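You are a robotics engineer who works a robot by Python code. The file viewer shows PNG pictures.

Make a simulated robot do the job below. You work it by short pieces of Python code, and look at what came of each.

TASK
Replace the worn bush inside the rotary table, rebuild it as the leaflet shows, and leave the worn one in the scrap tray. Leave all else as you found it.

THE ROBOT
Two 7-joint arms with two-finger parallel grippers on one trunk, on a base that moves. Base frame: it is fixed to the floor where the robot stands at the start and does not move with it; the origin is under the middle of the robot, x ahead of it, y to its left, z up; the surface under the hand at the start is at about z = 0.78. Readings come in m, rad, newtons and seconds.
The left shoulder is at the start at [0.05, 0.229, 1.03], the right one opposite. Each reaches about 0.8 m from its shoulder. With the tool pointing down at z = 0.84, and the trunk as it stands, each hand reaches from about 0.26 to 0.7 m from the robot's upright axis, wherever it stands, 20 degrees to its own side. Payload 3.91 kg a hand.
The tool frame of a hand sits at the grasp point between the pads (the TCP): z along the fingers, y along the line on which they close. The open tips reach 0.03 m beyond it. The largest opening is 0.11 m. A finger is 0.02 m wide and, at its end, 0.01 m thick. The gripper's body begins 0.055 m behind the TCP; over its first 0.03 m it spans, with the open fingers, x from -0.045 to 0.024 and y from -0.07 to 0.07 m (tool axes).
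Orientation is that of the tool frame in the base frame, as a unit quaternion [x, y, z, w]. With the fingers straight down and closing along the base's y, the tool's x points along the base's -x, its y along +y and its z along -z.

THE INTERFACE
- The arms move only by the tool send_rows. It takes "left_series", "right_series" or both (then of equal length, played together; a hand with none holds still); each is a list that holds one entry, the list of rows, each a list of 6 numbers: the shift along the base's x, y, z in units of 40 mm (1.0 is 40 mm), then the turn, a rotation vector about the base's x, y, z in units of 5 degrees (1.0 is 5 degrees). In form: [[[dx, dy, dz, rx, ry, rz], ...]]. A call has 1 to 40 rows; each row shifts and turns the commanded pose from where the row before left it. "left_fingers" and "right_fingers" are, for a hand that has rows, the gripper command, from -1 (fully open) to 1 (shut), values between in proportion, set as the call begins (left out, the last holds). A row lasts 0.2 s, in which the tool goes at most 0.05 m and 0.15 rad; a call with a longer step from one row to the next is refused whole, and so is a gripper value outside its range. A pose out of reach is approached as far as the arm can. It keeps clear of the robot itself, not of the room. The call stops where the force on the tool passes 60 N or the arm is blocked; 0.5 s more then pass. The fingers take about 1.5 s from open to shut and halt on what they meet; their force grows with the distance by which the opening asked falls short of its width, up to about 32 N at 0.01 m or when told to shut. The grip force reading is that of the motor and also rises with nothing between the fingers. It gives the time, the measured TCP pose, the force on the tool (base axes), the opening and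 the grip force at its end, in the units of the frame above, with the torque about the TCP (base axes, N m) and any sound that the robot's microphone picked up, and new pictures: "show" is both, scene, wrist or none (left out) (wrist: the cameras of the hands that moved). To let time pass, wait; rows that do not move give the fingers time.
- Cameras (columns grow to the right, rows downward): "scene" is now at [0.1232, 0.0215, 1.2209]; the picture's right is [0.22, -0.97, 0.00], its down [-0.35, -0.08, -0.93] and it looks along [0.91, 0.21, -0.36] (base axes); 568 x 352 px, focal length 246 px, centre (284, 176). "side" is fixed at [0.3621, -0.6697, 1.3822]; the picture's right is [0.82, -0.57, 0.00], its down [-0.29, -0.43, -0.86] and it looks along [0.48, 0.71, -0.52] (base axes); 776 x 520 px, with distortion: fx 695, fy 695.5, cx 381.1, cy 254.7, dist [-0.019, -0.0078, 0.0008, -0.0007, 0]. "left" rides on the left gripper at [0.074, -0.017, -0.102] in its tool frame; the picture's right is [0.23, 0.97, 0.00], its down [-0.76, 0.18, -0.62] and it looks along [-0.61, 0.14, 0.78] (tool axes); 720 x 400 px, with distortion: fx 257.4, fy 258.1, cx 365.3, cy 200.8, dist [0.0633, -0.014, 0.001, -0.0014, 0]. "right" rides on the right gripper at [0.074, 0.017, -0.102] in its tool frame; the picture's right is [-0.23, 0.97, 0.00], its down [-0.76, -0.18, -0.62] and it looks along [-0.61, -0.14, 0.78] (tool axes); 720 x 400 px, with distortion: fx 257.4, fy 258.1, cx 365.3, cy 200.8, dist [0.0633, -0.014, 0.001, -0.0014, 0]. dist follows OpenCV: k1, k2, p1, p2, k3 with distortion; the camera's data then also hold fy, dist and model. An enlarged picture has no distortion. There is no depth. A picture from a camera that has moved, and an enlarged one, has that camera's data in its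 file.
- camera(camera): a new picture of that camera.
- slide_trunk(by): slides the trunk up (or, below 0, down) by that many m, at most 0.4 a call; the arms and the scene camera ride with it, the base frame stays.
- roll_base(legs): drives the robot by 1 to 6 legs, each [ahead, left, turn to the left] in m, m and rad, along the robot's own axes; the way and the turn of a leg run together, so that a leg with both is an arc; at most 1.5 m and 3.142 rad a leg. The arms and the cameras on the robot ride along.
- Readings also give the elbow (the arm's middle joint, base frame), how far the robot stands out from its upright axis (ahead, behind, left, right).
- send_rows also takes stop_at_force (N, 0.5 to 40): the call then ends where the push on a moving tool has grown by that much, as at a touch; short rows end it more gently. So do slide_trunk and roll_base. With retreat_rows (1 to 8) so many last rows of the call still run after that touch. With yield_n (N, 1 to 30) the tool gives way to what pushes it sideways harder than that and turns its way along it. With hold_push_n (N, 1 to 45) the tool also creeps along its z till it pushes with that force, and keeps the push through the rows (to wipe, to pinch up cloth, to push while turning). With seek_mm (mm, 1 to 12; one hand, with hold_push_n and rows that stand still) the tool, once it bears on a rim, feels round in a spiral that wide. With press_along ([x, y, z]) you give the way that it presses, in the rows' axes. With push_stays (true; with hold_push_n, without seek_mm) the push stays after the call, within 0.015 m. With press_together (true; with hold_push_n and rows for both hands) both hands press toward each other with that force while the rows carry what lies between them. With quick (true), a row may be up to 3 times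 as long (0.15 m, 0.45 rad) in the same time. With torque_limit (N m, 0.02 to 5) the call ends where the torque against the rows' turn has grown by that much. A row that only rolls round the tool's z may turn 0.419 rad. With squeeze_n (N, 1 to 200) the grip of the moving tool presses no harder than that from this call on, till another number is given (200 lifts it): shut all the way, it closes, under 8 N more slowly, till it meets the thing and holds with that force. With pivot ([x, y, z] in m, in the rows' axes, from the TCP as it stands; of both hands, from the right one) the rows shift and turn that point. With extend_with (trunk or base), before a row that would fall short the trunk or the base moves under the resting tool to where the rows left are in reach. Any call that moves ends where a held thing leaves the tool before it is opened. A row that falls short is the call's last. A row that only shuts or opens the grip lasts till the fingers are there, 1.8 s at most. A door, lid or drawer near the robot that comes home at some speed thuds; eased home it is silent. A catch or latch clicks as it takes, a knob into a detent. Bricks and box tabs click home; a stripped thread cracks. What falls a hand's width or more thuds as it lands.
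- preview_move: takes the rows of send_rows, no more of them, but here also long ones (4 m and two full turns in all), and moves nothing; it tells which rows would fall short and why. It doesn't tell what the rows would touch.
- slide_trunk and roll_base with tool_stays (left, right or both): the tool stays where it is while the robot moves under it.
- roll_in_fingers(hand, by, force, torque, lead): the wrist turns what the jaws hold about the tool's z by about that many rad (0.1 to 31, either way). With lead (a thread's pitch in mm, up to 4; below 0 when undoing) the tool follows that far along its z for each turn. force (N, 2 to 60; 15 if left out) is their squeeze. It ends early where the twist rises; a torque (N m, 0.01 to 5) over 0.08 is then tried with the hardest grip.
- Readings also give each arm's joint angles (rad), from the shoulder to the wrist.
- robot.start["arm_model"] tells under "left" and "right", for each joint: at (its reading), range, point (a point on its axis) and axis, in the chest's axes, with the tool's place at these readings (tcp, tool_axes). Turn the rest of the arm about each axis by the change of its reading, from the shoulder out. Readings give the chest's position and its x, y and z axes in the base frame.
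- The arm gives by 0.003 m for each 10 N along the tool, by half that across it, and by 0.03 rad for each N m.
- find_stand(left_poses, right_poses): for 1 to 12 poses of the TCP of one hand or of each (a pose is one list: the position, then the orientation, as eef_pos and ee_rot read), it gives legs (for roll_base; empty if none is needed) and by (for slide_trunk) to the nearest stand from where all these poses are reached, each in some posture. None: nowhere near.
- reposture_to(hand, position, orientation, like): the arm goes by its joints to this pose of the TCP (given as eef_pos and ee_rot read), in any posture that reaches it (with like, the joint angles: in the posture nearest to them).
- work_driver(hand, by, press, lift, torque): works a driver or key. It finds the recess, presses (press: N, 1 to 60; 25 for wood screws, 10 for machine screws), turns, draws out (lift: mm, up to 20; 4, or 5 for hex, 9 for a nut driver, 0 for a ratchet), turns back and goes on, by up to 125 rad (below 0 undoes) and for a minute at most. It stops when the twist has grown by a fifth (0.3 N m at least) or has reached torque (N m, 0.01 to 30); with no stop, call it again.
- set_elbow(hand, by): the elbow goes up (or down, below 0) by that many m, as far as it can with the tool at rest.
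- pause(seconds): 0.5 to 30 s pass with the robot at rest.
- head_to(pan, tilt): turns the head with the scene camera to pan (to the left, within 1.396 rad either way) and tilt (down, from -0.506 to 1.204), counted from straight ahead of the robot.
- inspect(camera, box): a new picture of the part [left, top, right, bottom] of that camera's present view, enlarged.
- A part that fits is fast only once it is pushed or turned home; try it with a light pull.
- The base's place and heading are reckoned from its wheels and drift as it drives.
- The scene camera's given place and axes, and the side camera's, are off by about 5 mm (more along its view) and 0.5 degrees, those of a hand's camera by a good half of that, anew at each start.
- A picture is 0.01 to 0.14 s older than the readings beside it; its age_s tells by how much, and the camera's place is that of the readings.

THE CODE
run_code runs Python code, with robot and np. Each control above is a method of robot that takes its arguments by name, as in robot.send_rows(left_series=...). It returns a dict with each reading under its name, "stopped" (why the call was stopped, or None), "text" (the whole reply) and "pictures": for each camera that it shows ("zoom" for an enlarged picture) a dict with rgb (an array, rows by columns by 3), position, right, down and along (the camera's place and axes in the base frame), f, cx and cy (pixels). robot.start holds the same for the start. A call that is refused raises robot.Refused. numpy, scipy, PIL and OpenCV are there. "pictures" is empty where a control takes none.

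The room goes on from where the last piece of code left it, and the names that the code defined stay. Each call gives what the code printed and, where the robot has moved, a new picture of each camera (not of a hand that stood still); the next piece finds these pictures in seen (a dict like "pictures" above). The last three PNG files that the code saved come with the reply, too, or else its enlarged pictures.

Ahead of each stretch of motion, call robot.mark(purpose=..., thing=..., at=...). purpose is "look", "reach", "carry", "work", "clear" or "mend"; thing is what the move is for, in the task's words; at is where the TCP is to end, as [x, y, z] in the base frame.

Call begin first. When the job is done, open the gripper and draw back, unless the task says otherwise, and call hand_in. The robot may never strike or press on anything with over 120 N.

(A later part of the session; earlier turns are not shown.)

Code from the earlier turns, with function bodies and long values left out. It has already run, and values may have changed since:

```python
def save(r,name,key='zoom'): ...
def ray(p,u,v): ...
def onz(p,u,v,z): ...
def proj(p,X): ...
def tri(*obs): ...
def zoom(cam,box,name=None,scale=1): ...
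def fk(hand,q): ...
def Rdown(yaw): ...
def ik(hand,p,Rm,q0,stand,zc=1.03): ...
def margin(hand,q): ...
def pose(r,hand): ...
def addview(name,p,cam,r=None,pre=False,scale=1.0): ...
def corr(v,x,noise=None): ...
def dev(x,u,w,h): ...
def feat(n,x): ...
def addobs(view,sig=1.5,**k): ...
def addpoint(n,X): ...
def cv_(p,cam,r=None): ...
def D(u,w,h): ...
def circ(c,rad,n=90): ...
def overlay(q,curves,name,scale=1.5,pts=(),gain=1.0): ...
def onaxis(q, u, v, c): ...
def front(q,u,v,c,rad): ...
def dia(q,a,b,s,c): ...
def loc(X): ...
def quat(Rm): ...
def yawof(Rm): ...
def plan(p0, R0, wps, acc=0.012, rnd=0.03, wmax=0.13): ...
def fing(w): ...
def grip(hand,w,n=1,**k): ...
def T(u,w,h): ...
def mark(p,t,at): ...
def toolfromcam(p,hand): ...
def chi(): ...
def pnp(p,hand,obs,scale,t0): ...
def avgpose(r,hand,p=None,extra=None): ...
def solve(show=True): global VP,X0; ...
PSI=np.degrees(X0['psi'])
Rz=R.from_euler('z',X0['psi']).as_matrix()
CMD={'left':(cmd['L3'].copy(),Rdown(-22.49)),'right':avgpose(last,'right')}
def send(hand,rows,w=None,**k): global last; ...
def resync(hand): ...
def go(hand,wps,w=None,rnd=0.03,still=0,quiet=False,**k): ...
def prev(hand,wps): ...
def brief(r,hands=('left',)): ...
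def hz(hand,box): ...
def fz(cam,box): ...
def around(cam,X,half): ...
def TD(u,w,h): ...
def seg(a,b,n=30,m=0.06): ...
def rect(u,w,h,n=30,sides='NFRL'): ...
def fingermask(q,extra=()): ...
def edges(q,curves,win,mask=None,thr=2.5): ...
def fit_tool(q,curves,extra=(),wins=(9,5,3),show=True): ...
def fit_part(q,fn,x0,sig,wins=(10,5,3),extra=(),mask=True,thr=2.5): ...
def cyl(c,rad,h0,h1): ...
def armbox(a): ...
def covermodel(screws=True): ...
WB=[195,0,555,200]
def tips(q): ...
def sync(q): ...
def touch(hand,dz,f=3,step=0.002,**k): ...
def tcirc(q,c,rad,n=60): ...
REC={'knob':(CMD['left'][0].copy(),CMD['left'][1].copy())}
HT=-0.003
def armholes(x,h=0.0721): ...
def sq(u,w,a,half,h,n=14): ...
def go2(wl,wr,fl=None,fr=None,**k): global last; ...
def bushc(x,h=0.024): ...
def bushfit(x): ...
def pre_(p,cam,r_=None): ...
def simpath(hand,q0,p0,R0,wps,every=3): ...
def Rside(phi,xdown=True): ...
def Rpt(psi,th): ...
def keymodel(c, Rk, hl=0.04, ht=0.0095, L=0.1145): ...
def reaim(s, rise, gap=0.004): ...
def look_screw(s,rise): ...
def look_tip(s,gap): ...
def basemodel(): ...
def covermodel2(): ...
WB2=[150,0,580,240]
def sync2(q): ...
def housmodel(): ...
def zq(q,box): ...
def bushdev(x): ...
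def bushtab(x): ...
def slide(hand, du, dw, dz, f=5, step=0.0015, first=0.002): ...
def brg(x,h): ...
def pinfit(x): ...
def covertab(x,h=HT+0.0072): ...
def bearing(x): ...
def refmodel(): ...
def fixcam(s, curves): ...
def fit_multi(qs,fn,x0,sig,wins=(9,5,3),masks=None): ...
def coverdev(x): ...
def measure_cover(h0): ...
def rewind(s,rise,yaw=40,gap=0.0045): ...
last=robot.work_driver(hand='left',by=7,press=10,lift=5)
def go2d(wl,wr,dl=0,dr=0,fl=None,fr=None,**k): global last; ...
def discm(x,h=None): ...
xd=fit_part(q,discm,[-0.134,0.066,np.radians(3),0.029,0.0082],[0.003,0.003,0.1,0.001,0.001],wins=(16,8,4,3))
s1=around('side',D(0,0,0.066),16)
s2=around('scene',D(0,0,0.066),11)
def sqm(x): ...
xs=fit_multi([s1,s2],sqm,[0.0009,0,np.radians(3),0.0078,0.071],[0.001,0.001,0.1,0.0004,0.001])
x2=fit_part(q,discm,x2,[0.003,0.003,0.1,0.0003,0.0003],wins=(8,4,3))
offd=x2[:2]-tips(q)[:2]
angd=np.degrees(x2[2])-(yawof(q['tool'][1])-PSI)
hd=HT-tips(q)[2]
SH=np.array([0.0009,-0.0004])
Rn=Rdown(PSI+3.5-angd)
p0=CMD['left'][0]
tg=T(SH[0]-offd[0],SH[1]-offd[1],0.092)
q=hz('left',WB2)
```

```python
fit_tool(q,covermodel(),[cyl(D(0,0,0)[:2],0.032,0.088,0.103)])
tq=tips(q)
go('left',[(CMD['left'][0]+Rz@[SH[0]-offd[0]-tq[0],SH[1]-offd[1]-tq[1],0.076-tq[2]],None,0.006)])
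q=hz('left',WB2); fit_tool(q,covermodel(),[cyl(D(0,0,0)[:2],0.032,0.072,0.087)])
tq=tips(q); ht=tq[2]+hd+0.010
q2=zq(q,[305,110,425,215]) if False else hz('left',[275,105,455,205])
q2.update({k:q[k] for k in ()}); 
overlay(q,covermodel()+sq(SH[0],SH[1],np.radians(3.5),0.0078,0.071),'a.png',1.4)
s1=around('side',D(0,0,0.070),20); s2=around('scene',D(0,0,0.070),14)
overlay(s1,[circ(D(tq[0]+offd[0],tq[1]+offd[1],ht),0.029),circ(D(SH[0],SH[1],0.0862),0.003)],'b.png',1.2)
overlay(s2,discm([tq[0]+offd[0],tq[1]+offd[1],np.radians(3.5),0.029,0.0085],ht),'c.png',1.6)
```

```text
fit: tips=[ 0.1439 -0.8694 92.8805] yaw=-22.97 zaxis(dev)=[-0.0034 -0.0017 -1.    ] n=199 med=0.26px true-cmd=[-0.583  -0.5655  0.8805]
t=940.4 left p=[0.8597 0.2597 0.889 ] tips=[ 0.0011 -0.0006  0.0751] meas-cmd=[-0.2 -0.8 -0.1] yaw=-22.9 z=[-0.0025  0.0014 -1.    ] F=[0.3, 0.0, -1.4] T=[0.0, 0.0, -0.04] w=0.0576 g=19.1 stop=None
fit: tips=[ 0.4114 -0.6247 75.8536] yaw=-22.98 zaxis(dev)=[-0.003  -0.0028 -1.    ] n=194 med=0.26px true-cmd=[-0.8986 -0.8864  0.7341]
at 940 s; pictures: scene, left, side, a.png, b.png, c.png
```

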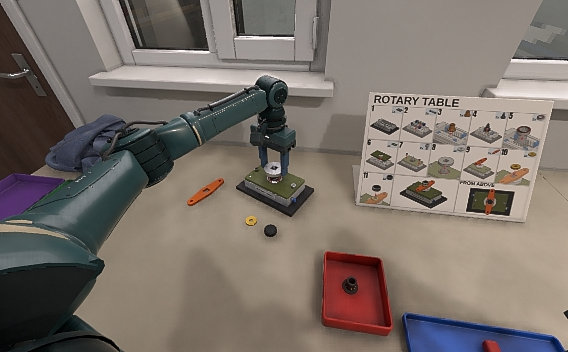

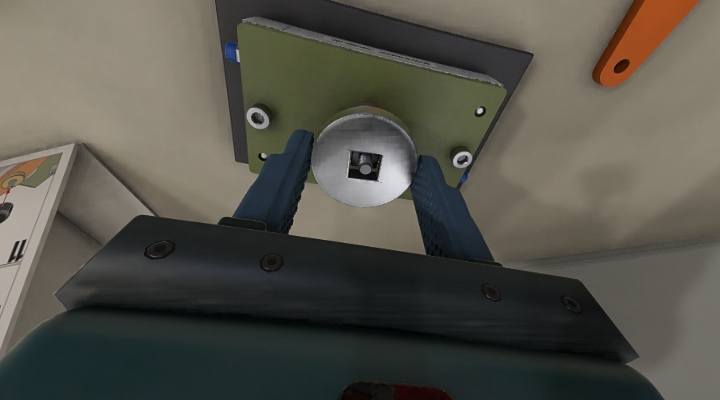

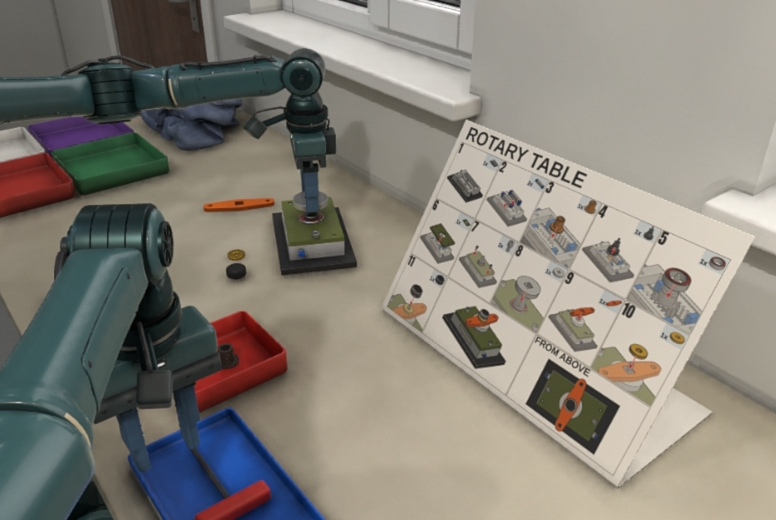

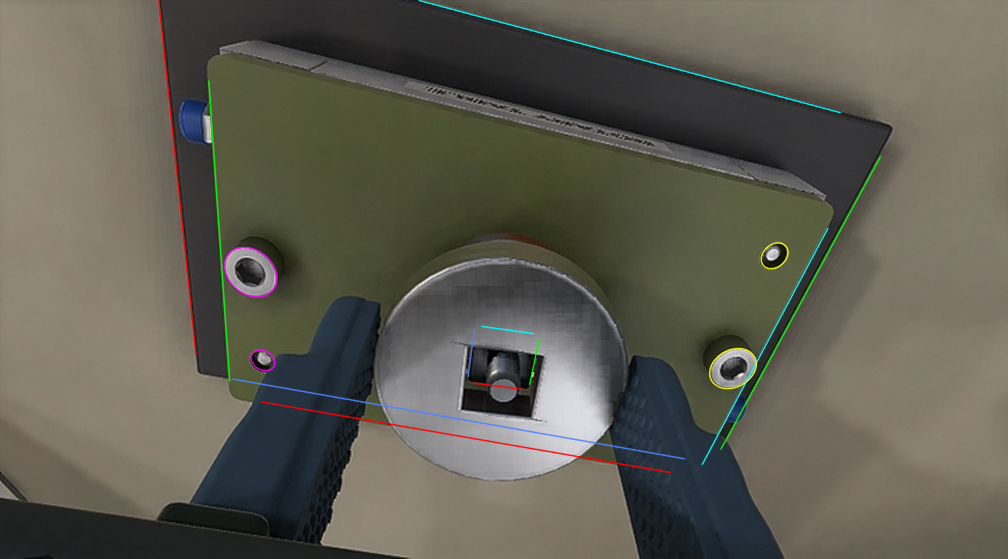

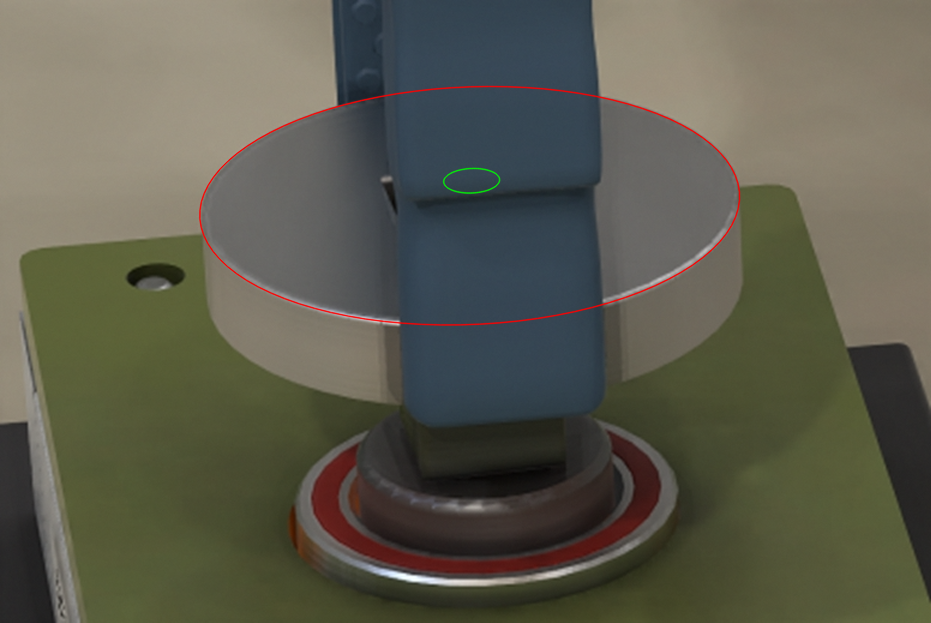

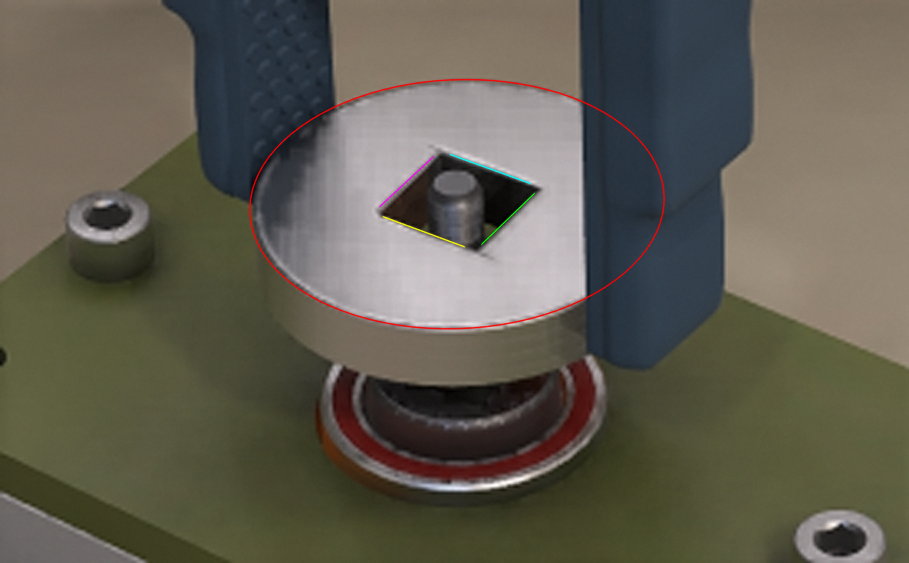

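```python
slide('left',0.0003,0.0005,0.0225,f=5,step=0.002)
q=hz('left',WB2); fit_tool(q,covermodel(),[cyl(D(0,0,0)[:2],0.032,0.052,0.087)])
print('disc bottom h',(tips(q)[2]+hd)*1e3)
s1=around('side',D(0,0,0.060),20); s2=around('scene',D(0,0,0.060),14)
overlay(s1,[circ(D(SH[0],SH[1],0.064),0.029)],'b.png',1.2)
overlay(s2,[circ(D(SH[0],SH[1],0.064),0.029)],'c.png',1.6)
```

```text
t=943.5 left p=[0.8607 0.2609 0.8703] tips=[0.0015 0.0008 0.0564] meas-cmd=[0. 0. 0.] yaw=-22.9 z=[-0.0031  0.0011 -1.    ] F=[0.2, -0.7, -0.2] T=[-0.01, 0.01, -0.04] w=0.0576 g=18.7 stop=stopped in row 12 (left hand): the force on the tool changed by as much as was asked; the commanded pose now lies on the row's line, as far along as the tool got
  >> stopped in row 12 (left hand): the force on the tool changed by as much as was asked; the commanded pose now lies on the row's line, as far along as the tool got
fit: tips=[ 0.5194  0.3128 56.4484] yaw=-22.96 zaxis(dev)=[-0.0028 -0.0039 -1.    ] n=187 med=0.27px true-cmd=[-0.9507 -0.5335  0.0375]
disc bottom h 54.288953541207995
at 944 s; pictures: scene, left, side, b.png, c.png
```

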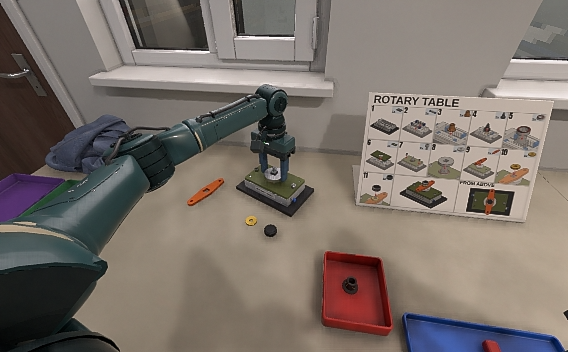

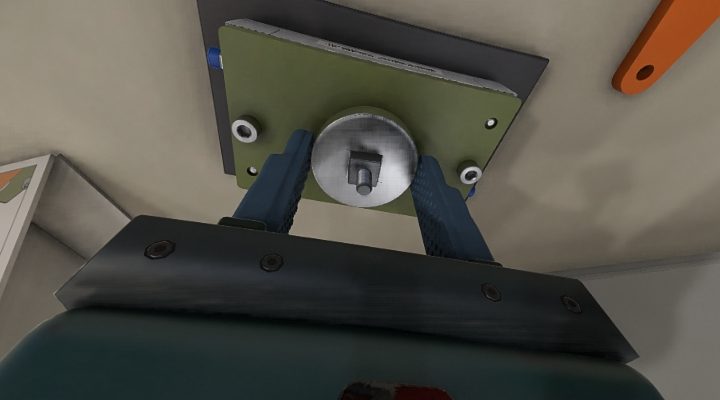

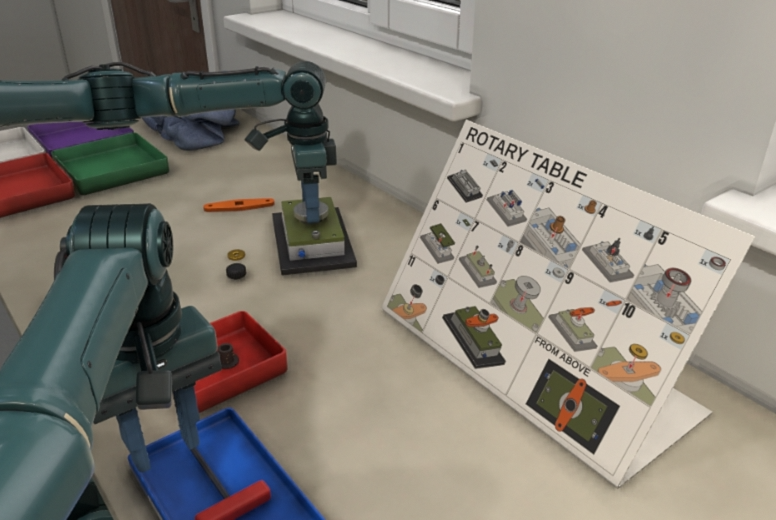

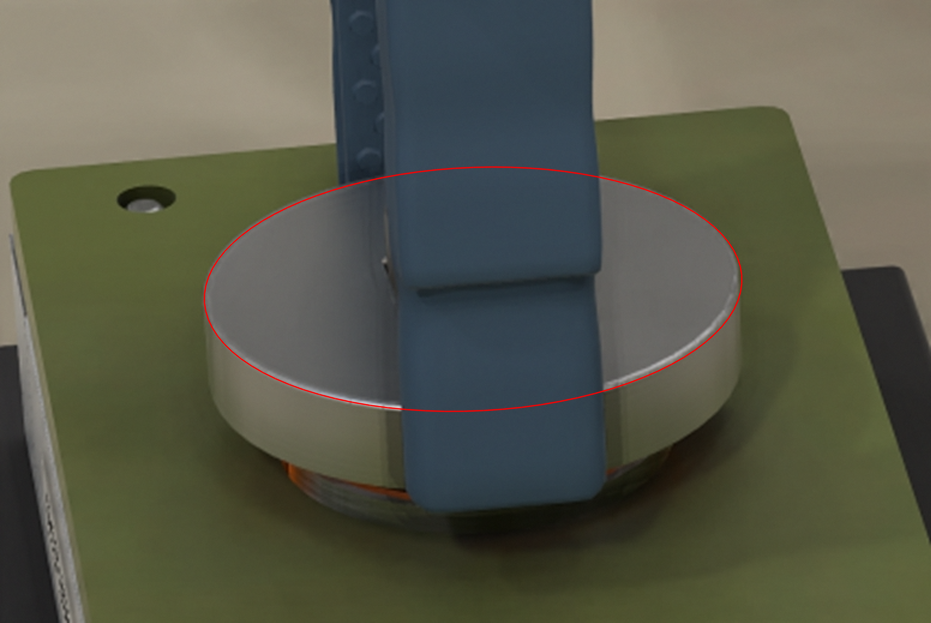

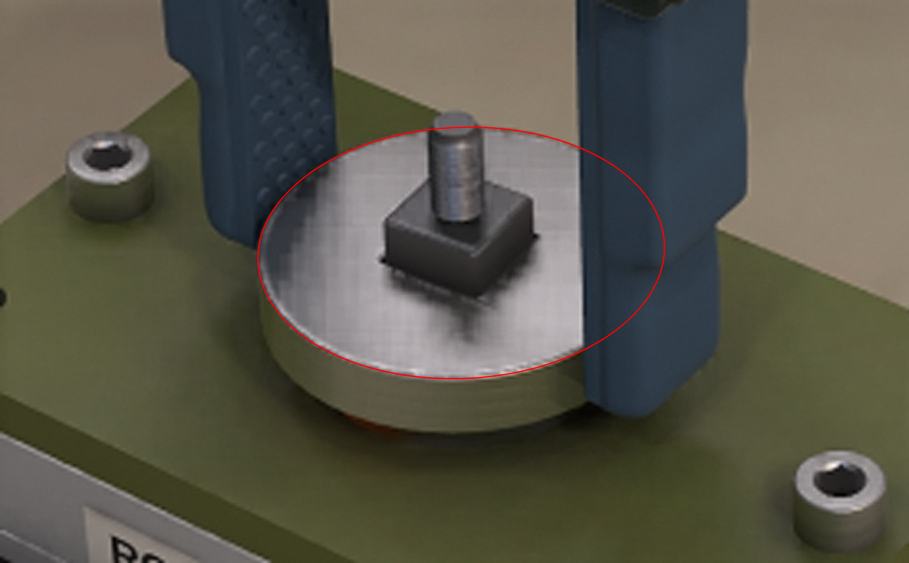

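```python
sync(q); p0=CMD['left'][0]; pa,Ra=REC['arm']
mark('clear','disc',p0+[0,0,0.045])
grip('left',0.072,1)
mark('reach','orange arm',pa)
go('left',[(p0+[0,0,0.052],None,0.025),(np.r_[pa[:2],p0[2]+0.035],Rdown(PSI),0.04),(pa+[0,0,0.045],None,0.025)],rnd=0.025)
q=hz('left',[215,20,515,240])
def armm(x,h=None):
    h=HT+0.008 if h is None else h
    return armholes(x,h)+sq(x[0],x[1],x[2],x[4],h)
xa=fit_part(q,armm,[-0.1186,0.165,0.0,0.0045,0.0083],[0.003,0.003,0.05,0.001,0.001],wins=(12,8,4,3))
print(tips(q)*1e3,xa[:2]*1e3,np.degrees(xa[2]),xa[3:]*1e3,q['pf'])
overlay(q,armm(xa),'a.png',1.4)
```

```text
t=944.1 left p=[0.8607 0.261  0.8703] tips=[0.0015 0.0009 0.0564] meas-cmd=[ 0.9  0.6 -0.1] yaw=-22.9 z=[-0.0032  0.001  -1.    ] F=[0.7, 0.5, -0.8] T=[-0.03, 0.01, -0.02] w=0.0723 g=0.1 stop=None
  >> left_mean force: [-0.01, -0.36, 0.35]
t=946.8 left p=[0.8126 0.4593 0.856 ] tips=[-0.119   0.1657  0.0421] meas-cmd=[-0.2  0.5 -1.7] yaw=-22.4 z=[-0.0024 -0.0005 -1.    ] F=[0.0, -0.9, 0.7] T=[0.03, 0.03, 0.02] w=0.0723 g=0.0 stop=None
[-118.8866  165.4876   42.6372] [-119.2474  164.5375] 0.16517580055274064 [4.387  8.2856] (136, 0.03)
at 947 s; pictures: scene, left, side, a.png
```

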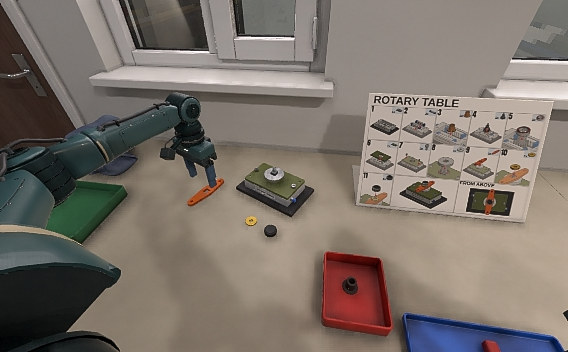

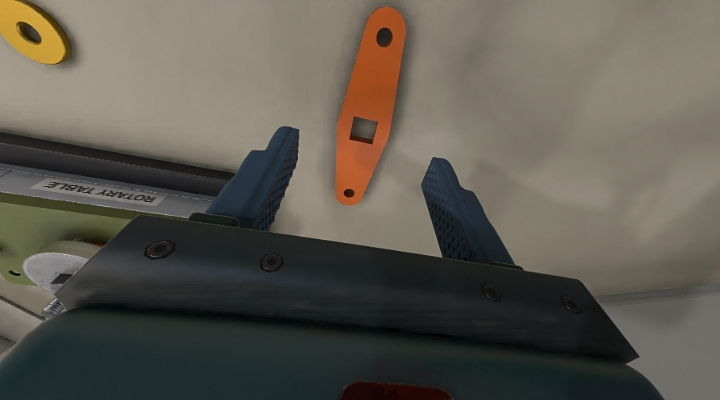

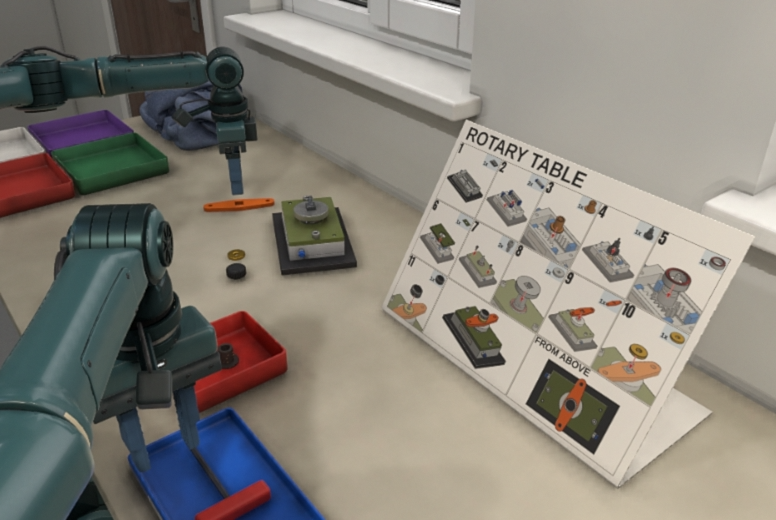

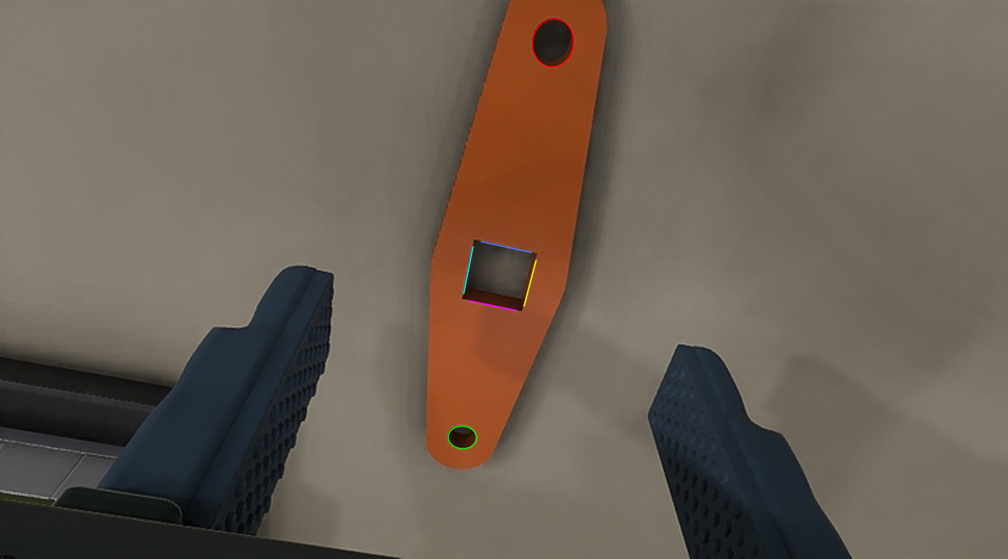

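```python
sync(q); tg=T(xa[0],xa[1]-0.0002,-0.0010)
go('left',[(tg+[0,0,0.012],None,0.015),(tg,None,0.006)],w=0.05)
q=hz('left',[215,20,515,240])
x2=fit_part(q,armm,xa,[0.003,0.003,0.05,0.0003,0.0003],wins=(12,8,4,3)); o=x2[:2]-tips(q)[:2]; print(tips(q)*1e3,o*1e3,np.degrees(x2[2]),q['pf'])
assert np.abs(o).max()<0.0016 and -0.003<tips(q)[2]<0.0012
grip('left',0.0,2,squeeze_n=20)
q=hz('left',[215,20,515,240])
def armm5(x): return armm(np.r_[x[:3],0.00439,0.00829],x[3])
x2=fit_part(q,armm5,np.r_[x2[:3],HT+0.008],[0.003,0.003,0.05,0.001],wins=(8,4,3))
offa=x2[:2]-tips(q)[:2]; anga=np.degrees(x2[2])-(yawof(q['tool'][1])-PSI); ha=x2[3]-0.008-tips(q)[2]
print('arm in hand',offa*1e3,anga,ha*1e3,q['pf']); overlay(q,armm5(x2),'a.png',1.4)
s1=around('side',D(0,0,0.066),16); s2=around('scene',D(0,0,0.066),11)
xs=fit_multi([s1,s2],sqm,[0.0009,0,np.radians(3),0.0075,0.071],[0.001,0.001,0.1,0.0004,0.001])
print(xs[:2]*1e3,np.degrees(xs[2]),xs[3:]*1e3)
overlay(s1,sqm(xs),'b.png',1.2); overlay(s2,sqm(xs),'c.png',1.6)
```

```text
t=948.1 left p=[0.8119 0.4581 0.8143] tips=[-0.1192  0.1643  0.0004] meas-cmd=[0.2 0.  1.4] yaw=-22.4 z=[-0.0033 -0.0009 -1.    ] F=[0.3, 0.0, -0.1] T=[0.02, 0.0, 0.0] w=0.0505 g=0.2 stop=None
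[-119.2116  164.2948   -0.0536] [-0.6544  0.3892] 0.16799067135276238 (96, 0.01)
t=949.3 left p=[0.8118 0.4584 0.8143] tips=[-0.1193  0.1645  0.0004] meas-cmd=[-0.   0.2  1.4] yaw=-22.5 z=[-0.0034 -0.0012 -1.    ] F=[-0.2, -0.1, -1.1] T=[0.01, -0.01, 0.0] w=0.0347 g=18.5 stop=None
  >> left_mean force: [0.11, 0.09, 0.02]
arm in hand [-0.405  -0.0666] 0.07533297223919624 -3.1555070216811476 (96, 0.0)
n [54, 50] mean|d| 0.69
[ 0.8988 -0.2442] 3.8665524725697864 [ 7.4026 71.4439]
at 949 s; pictures: scene, left, side, a.png, b.png, c.png
```

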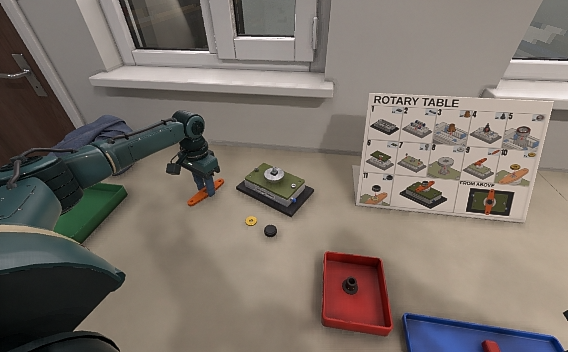

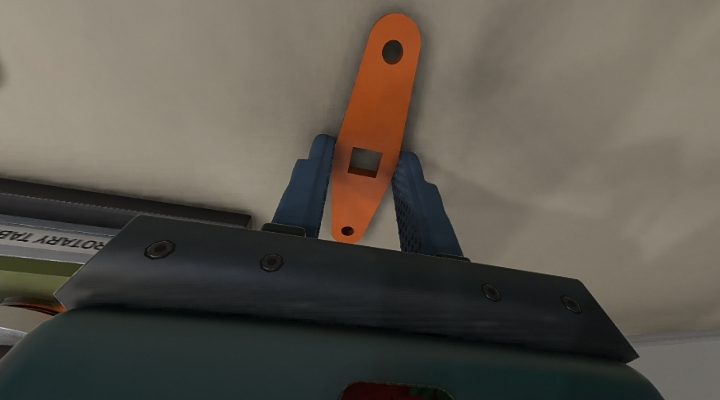

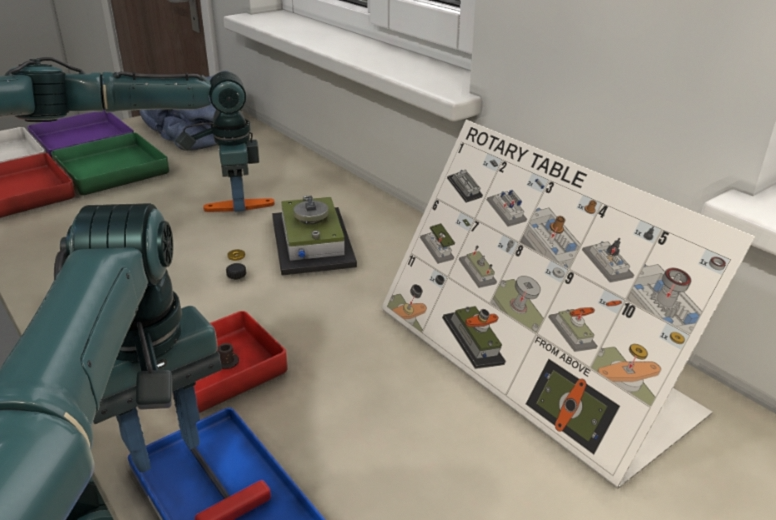

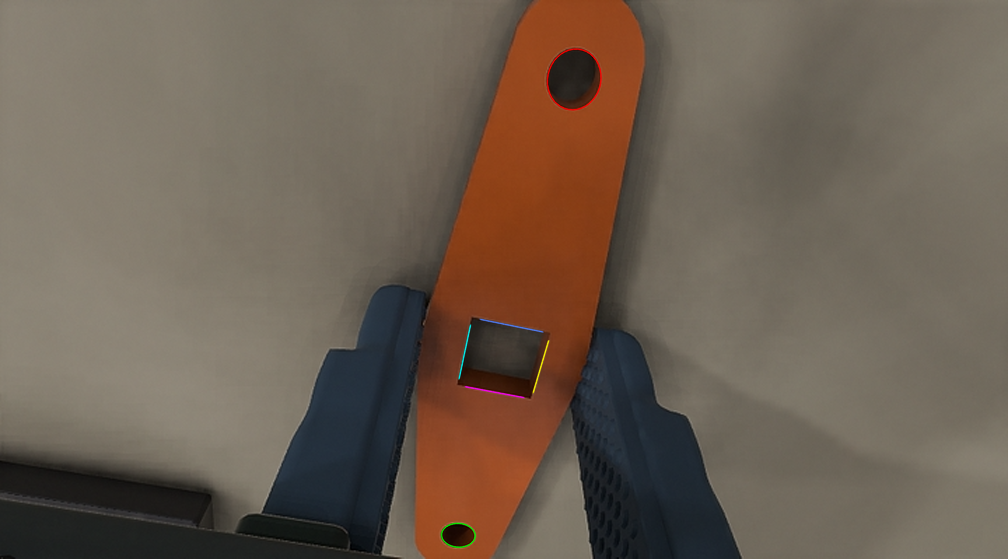

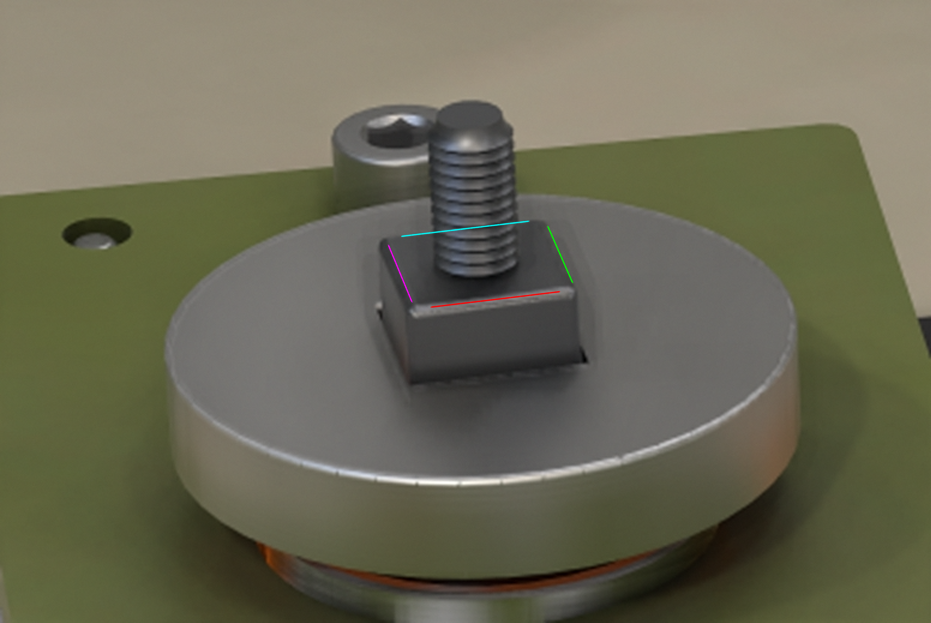

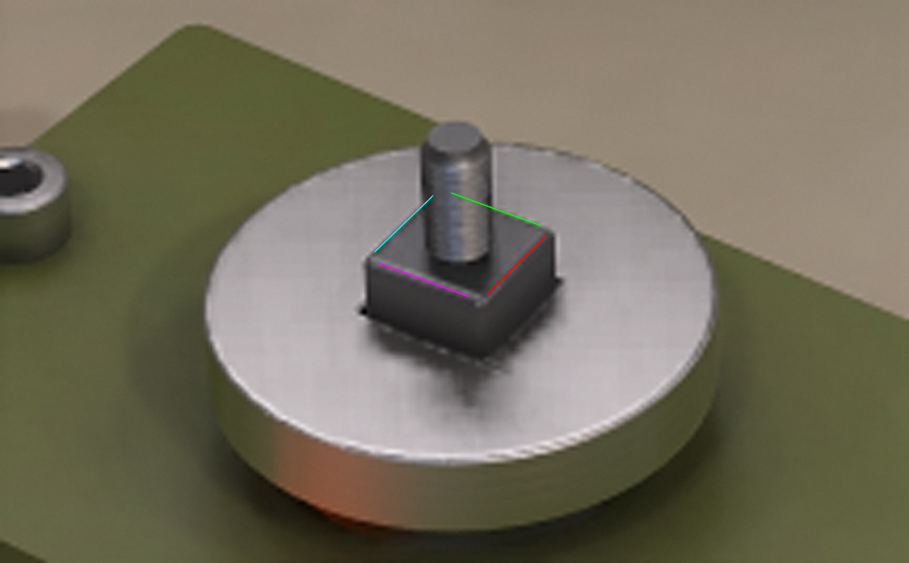

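```python
sync(q); SH=np.array([0.0008,-0.0001]); Rn=Rdown(PSI+3.7-anga)
p0=CMD['left'][0]; tg=T(SH[0]-offa[0],SH[1]-offa[1],0.0745-ha)
mark('carry','orange arm onto the shaft',T(SH[0],SH[1],0.067))
go('left',[(p0+[0,0,0.11],None,0.03),(tg+[0,0,0.033],Rn,0.035),(tg+[0,0,0.012],None,0.012),(tg,None,0.006)],rnd=0.02)
q=hz('left',WB2)
def armmask(a,h0,h1):
    c,s=np.cos(a),np.sin(a); return np.array([D(c*i-s*j,s*i+c*j,h) for i in(-0.07,0.07) for j in(-0.021,0.021) for h in(h0,h1)])
fit_tool(q,covermodel(),[cyl(D(0,0,0)[:2],0.032,0.052,0.065),armmask(0.065,0.072,0.085)])
tq=tips(q); print('arm centre - shaft',(tq[:2]+offa-SH)*1e3,'ang',yawof(q['tool'][1])-PSI+anga,'bottom',(tq[2]+ha)*1e3)
overlay(q,covermodel()+sq(SH[0],SH[1],np.radians(3.7),0.0078,0.071)+[circ(D(SH[0],SH[1],0.0862),0.003)],'a.png',1.4)
s2=around('scene',D(0,0,0.075),12)
overlay(s2,sq(SH[0],SH[1],np.radians(3.7),0.0083,tq[2]+ha+0.008)+[circ(D(SH[0],SH[1],0.0862),0.003)],'c.png',1.6)
```

```text
t=952.7 left p=[0.8608 0.2595 0.8909] tips=[ 0.0023 -0.0003  0.077 ] meas-cmd=[ 1.  -0.3 -0.7] yaw=-19.3 z=[ 0.0025 -0.0011 -1.    ] F=[0.7, 0.3, -0.8] T=[0.01, -0.01, 0.01] w=0.0347 g=18.8 stop=None
fit: tips=[ 1.4487  0.1154 77.0401] yaw=-19.39 zaxis(dev)=[ 0.0017 -0.0025 -1.    ] n=212 med=0.31px true-cmd=[ 0.2437  0.1487 -0.6154]
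arm centre - shaft [0.2437 0.1487] ang 3.21399283704799 bottom 73.88459502054886
at 953 s; pictures: scene, left, side, a.png, c.png
```

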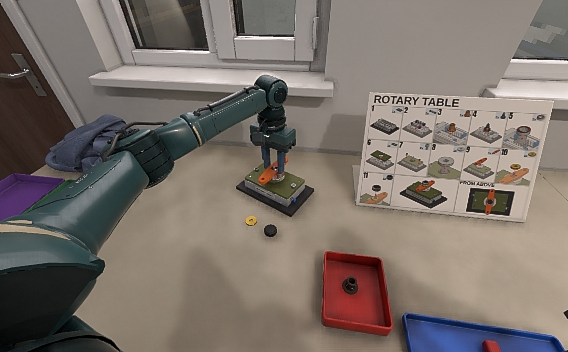

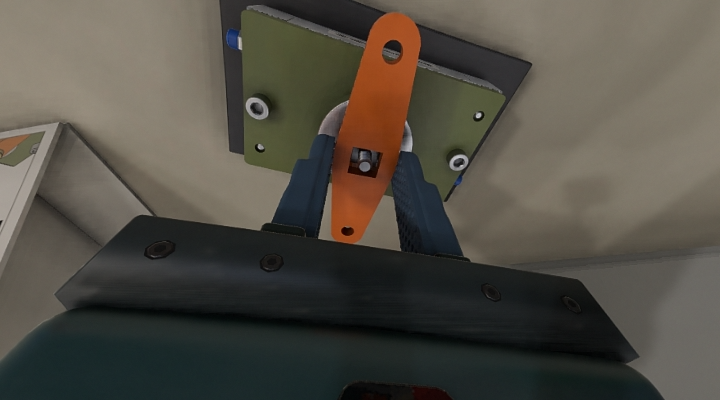

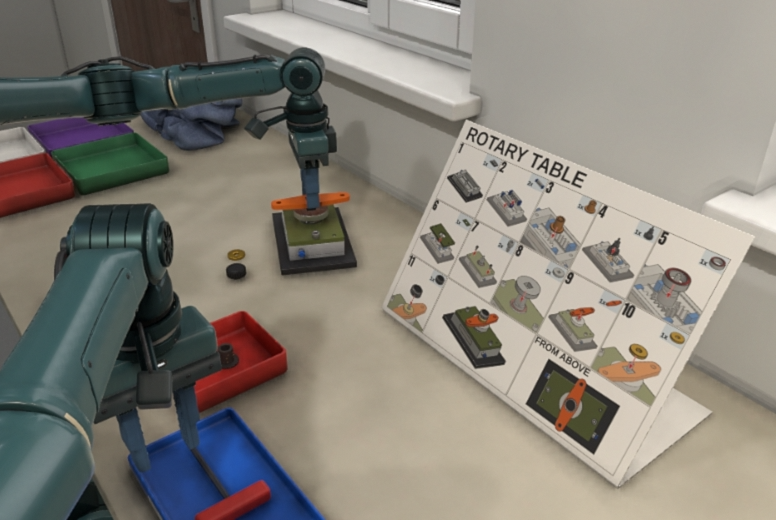

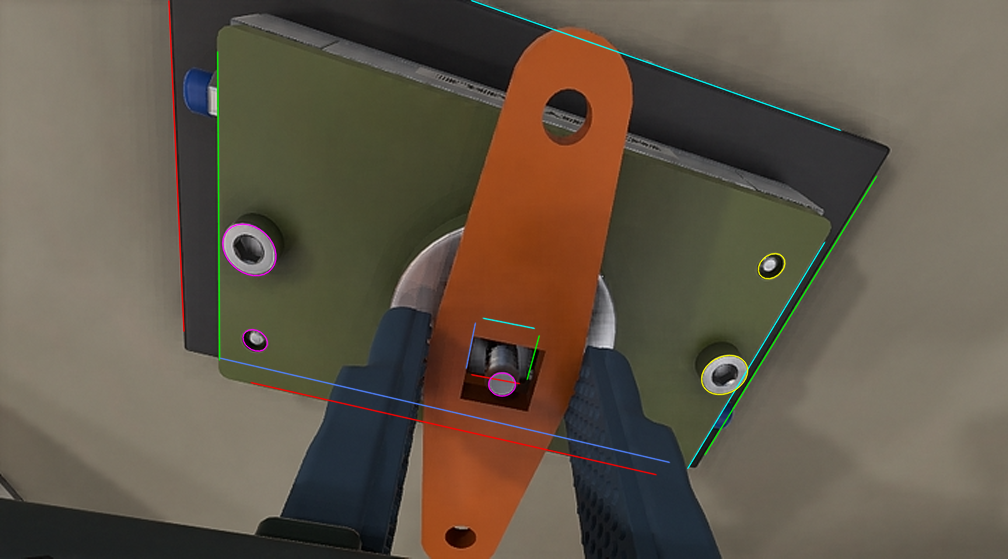

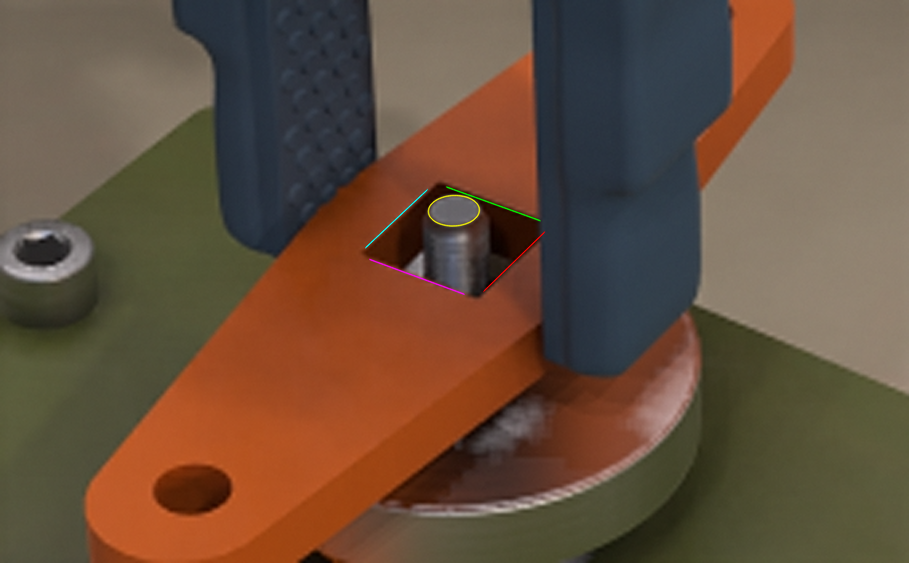

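```python
slide('left',0.0,0.0,0.0125,f=5,step=0.0015,first=0.0015)
q=hz('left',WB2); fit_tool(q,covermodel(),[cyl(D(0,0,0)[:2],0.032,0.052,0.065),armmask(0.065,0.062,0.075)])
x3=fit_part(q,lambda x: armholes(np.r_[x[:3],0.00439],x[3]),[SH[0],SH[1],0.06,0.0721],[0.002,0.002,0.05,0.003],wins=(12,8,4,3))
print('bottom',(tips(q)[2]+ha)*1e3,'arm',x3[[0,1,3]]*1e3,np.degrees(x3[2]),q['pf'])
s1=around('side',D(0,0,0.068),32); s2=around('scene',D(0,0,0.068),16)
overlay(s1,armholes([SH[0],SH[1],0.06,0.0044]),'b.png',1.2); overlay(s2,armholes([SH[0],SH[1],0.06,0.0044]),'c.png',1.6)
```

```text
t=954.5 left p=[0.8608 0.2594 0.8858] tips=[ 0.0022 -0.0004  0.0719] meas-cmd=[0. 0. 0.] yaw=-19.4 z=[ 0.0016 -0.0001 -1.    ] F=[-0.9, 0.4, 0.2] T=[0.02, 0.0, 0.02] w=0.0347 g=18.8 stop=stopped in row 7 (left hand): the force on the tool changed by as much as was asked; the commanded pose now lies on the row's line, as far along as the tool got
  >> stopped in row 7 (left hand): the force on the tool changed by as much as was asked; the commanded pose now lies on the row's line, as far along as the tool got
fit: tips=[ 1.5733 -0.4881 72.4802] yaw=-19.38 zaxis(dev)=[ 0.001 -0.002 -1.   ] n=211 med=0.38px true-cmd=[-0.6762 -0.0589  0.6099]
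bottom 69.32465495366442 arm [ 1.2158 -0.1726 77.9705] 3.6262675230423578 (40, 0.01)
at 955 s; pictures: scene, left, side, b.png, c.png
```

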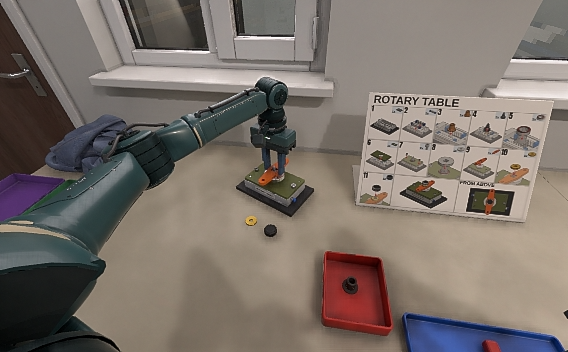

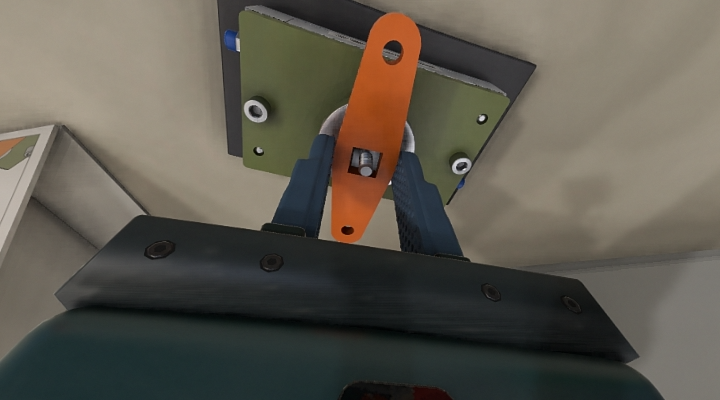

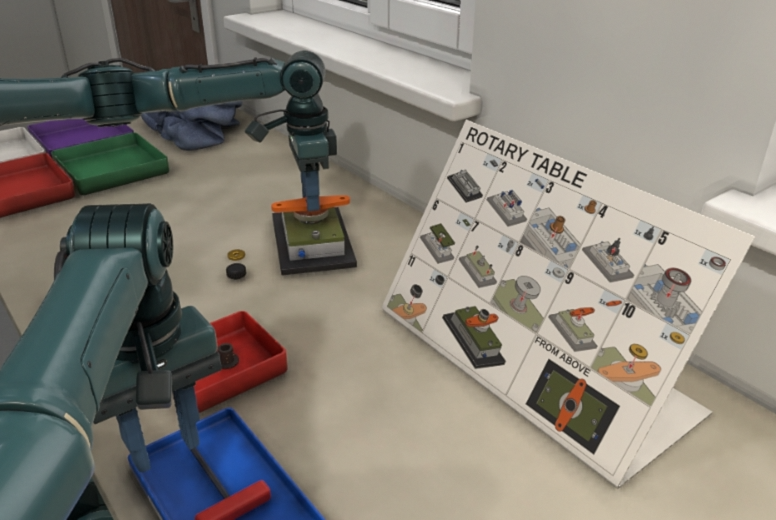

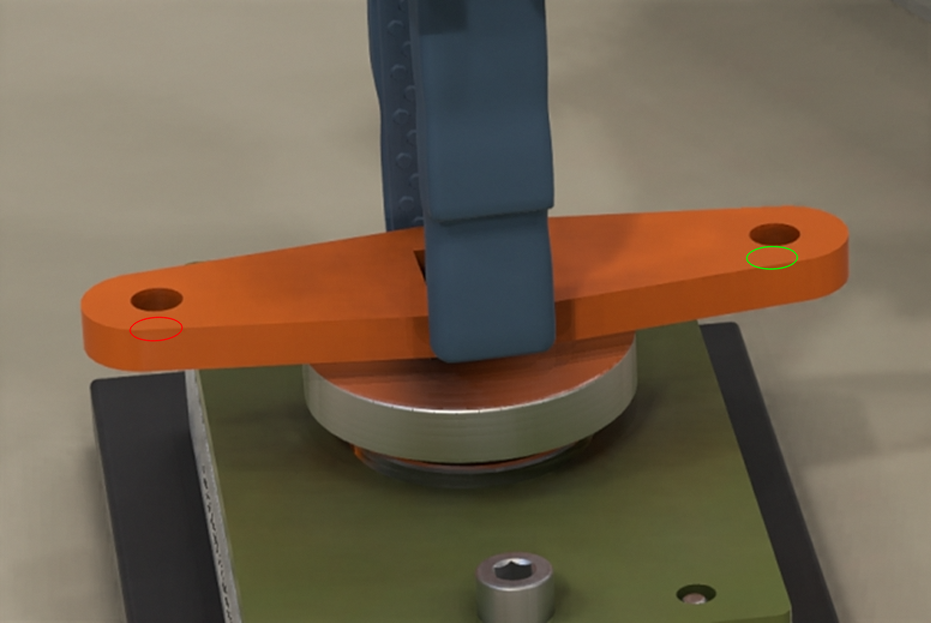

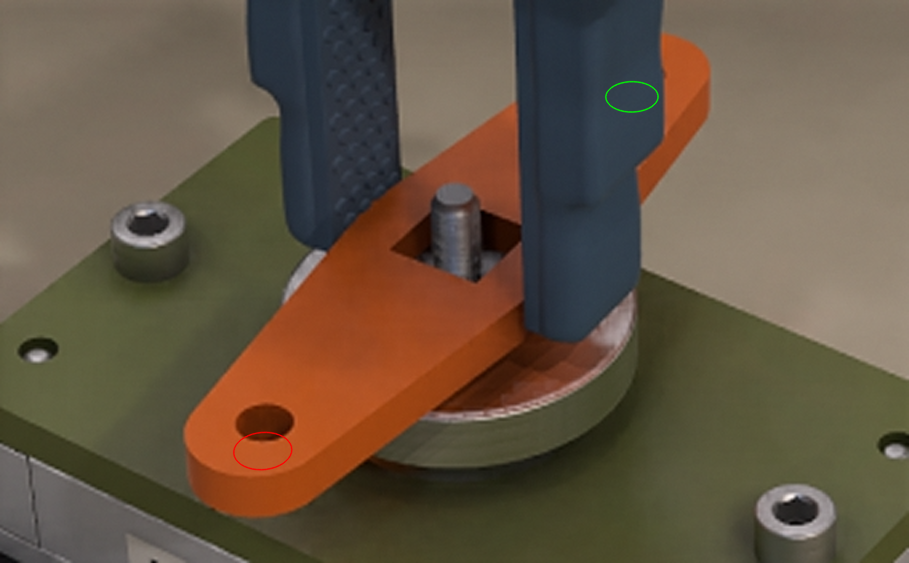

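```python
q3=hz('left',[325,135,405,190]); 
s2=around('scene',D(0,0,0.075),6)
print(tips(q3)*1e3)
overlay(q3,[],'a.png',1.4,gain=1.6); overlay(s2,sq(SH[0],SH[1],np.radians(3.7),0.0083,0.0779),'c.png',1.6,gain=1.4)
```

```text
[ 2.2496 -0.4291 71.8703]
at 955 s; pictures: a.png, c.png
```

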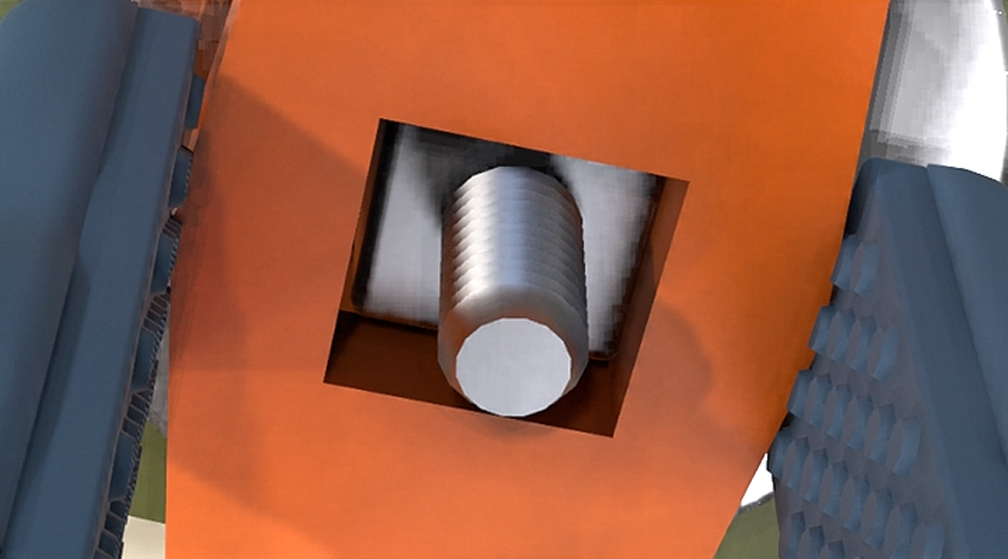

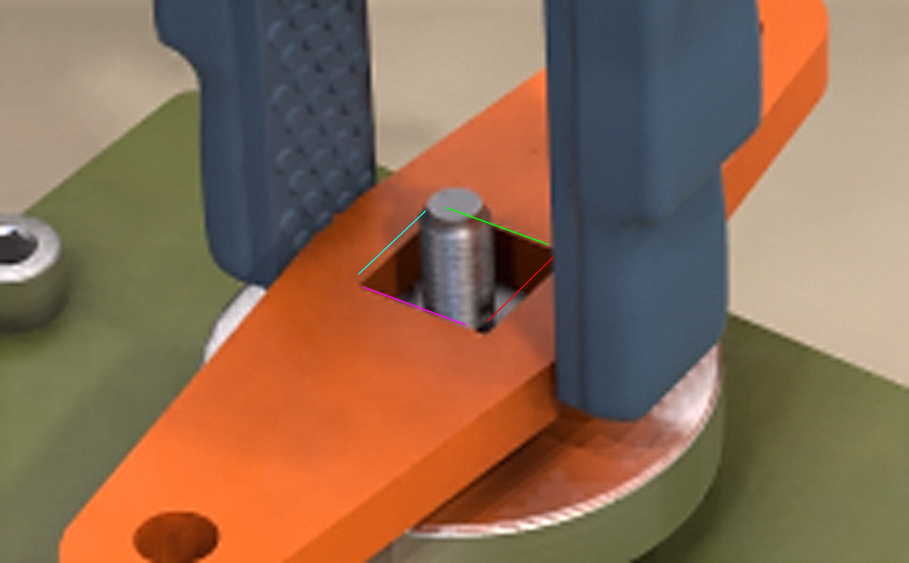

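```python
mark('work','orange arm onto the square',T(SH[0],SH[1],0.067))
r=send('left',np.zeros((10,6)),hold_push_n=8,seek_mm=1.5); brief(r,('left',)); print(r['text'][880:])
q=hz('left',WB2); fit_tool(q,covermodel(),[cyl(D(0,0,0)[:2],0.032,0.052,0.065),armmask(0.065,0.062,0.075)])
x3=fit_part(q,lambda x: armholes(np.r_[x[:3],0.00439],x[3]),[SH[0],SH[1],0.06,0.0721],[0.002,0.002,0.05,0.003],wins=(12,8,4,3))
print('bottom',(tips(q)[2]+ha)*1e3,'arm',x3[[0,1,3]]*1e3,np.degrees(x3[2]),q['pf'])
s1=around('side',D(0,0,0.068),32); s2=around('scene',D(0,0,0.068),16)
overlay(s1,armholes([SH[0],SH[1],0.06,0.0044]),'b.png',1.2); overlay(s2,armholes([SH[0],SH[1],0.06,0.0044]),'c.png',1.6)
```

```text
t=972.1 left p=[0.8611 0.26   0.8798] tips=[0.0023 0.0003 0.0659] meas-cmd=[0. 0. 0.] yaw=-18.5 z=[ 0.002   0.0027 -1.    ] F=[-1.9, 3.2, 6.5] T=[0.13, 0.06, -0.04] w=0.0347 g=18.8 stop=None
  >> left_mean force: [-0.8, 1.02, 7.0] | the left tool went since the first touch: [0.0003, 0.0001, -0.0009]
x, y, heading: [0.2212, 0.1006, -0.231]
stands out: [0.633, 0.295, 0.464, 0.563]
chest position: [0.2203, 0.1012, 1.113]
chest axes: [[0.9731, -0.2302, 0.0008], [0.2302, 0.9731, 0.0001], [-0.0008, 0.0001, 1.0]]
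head pan, tilt: [0.45, 0.681]
fit: tips=[ 1.4745 -0.1397 66.3774] yaw=-18.56 zaxis(dev)=[ 0.0007 -0.0002 -1.    ] n=213 med=0.42px true-cmd=[-0.7918 -0.4723  0.4996]
bottom 63.221926848412615 arm [ 0.8906 -0.3222 72.7821] 3.8756974928528343 (40, 0.01)
at 972 s; pictures: scene, left, side, b.png, c.png
```

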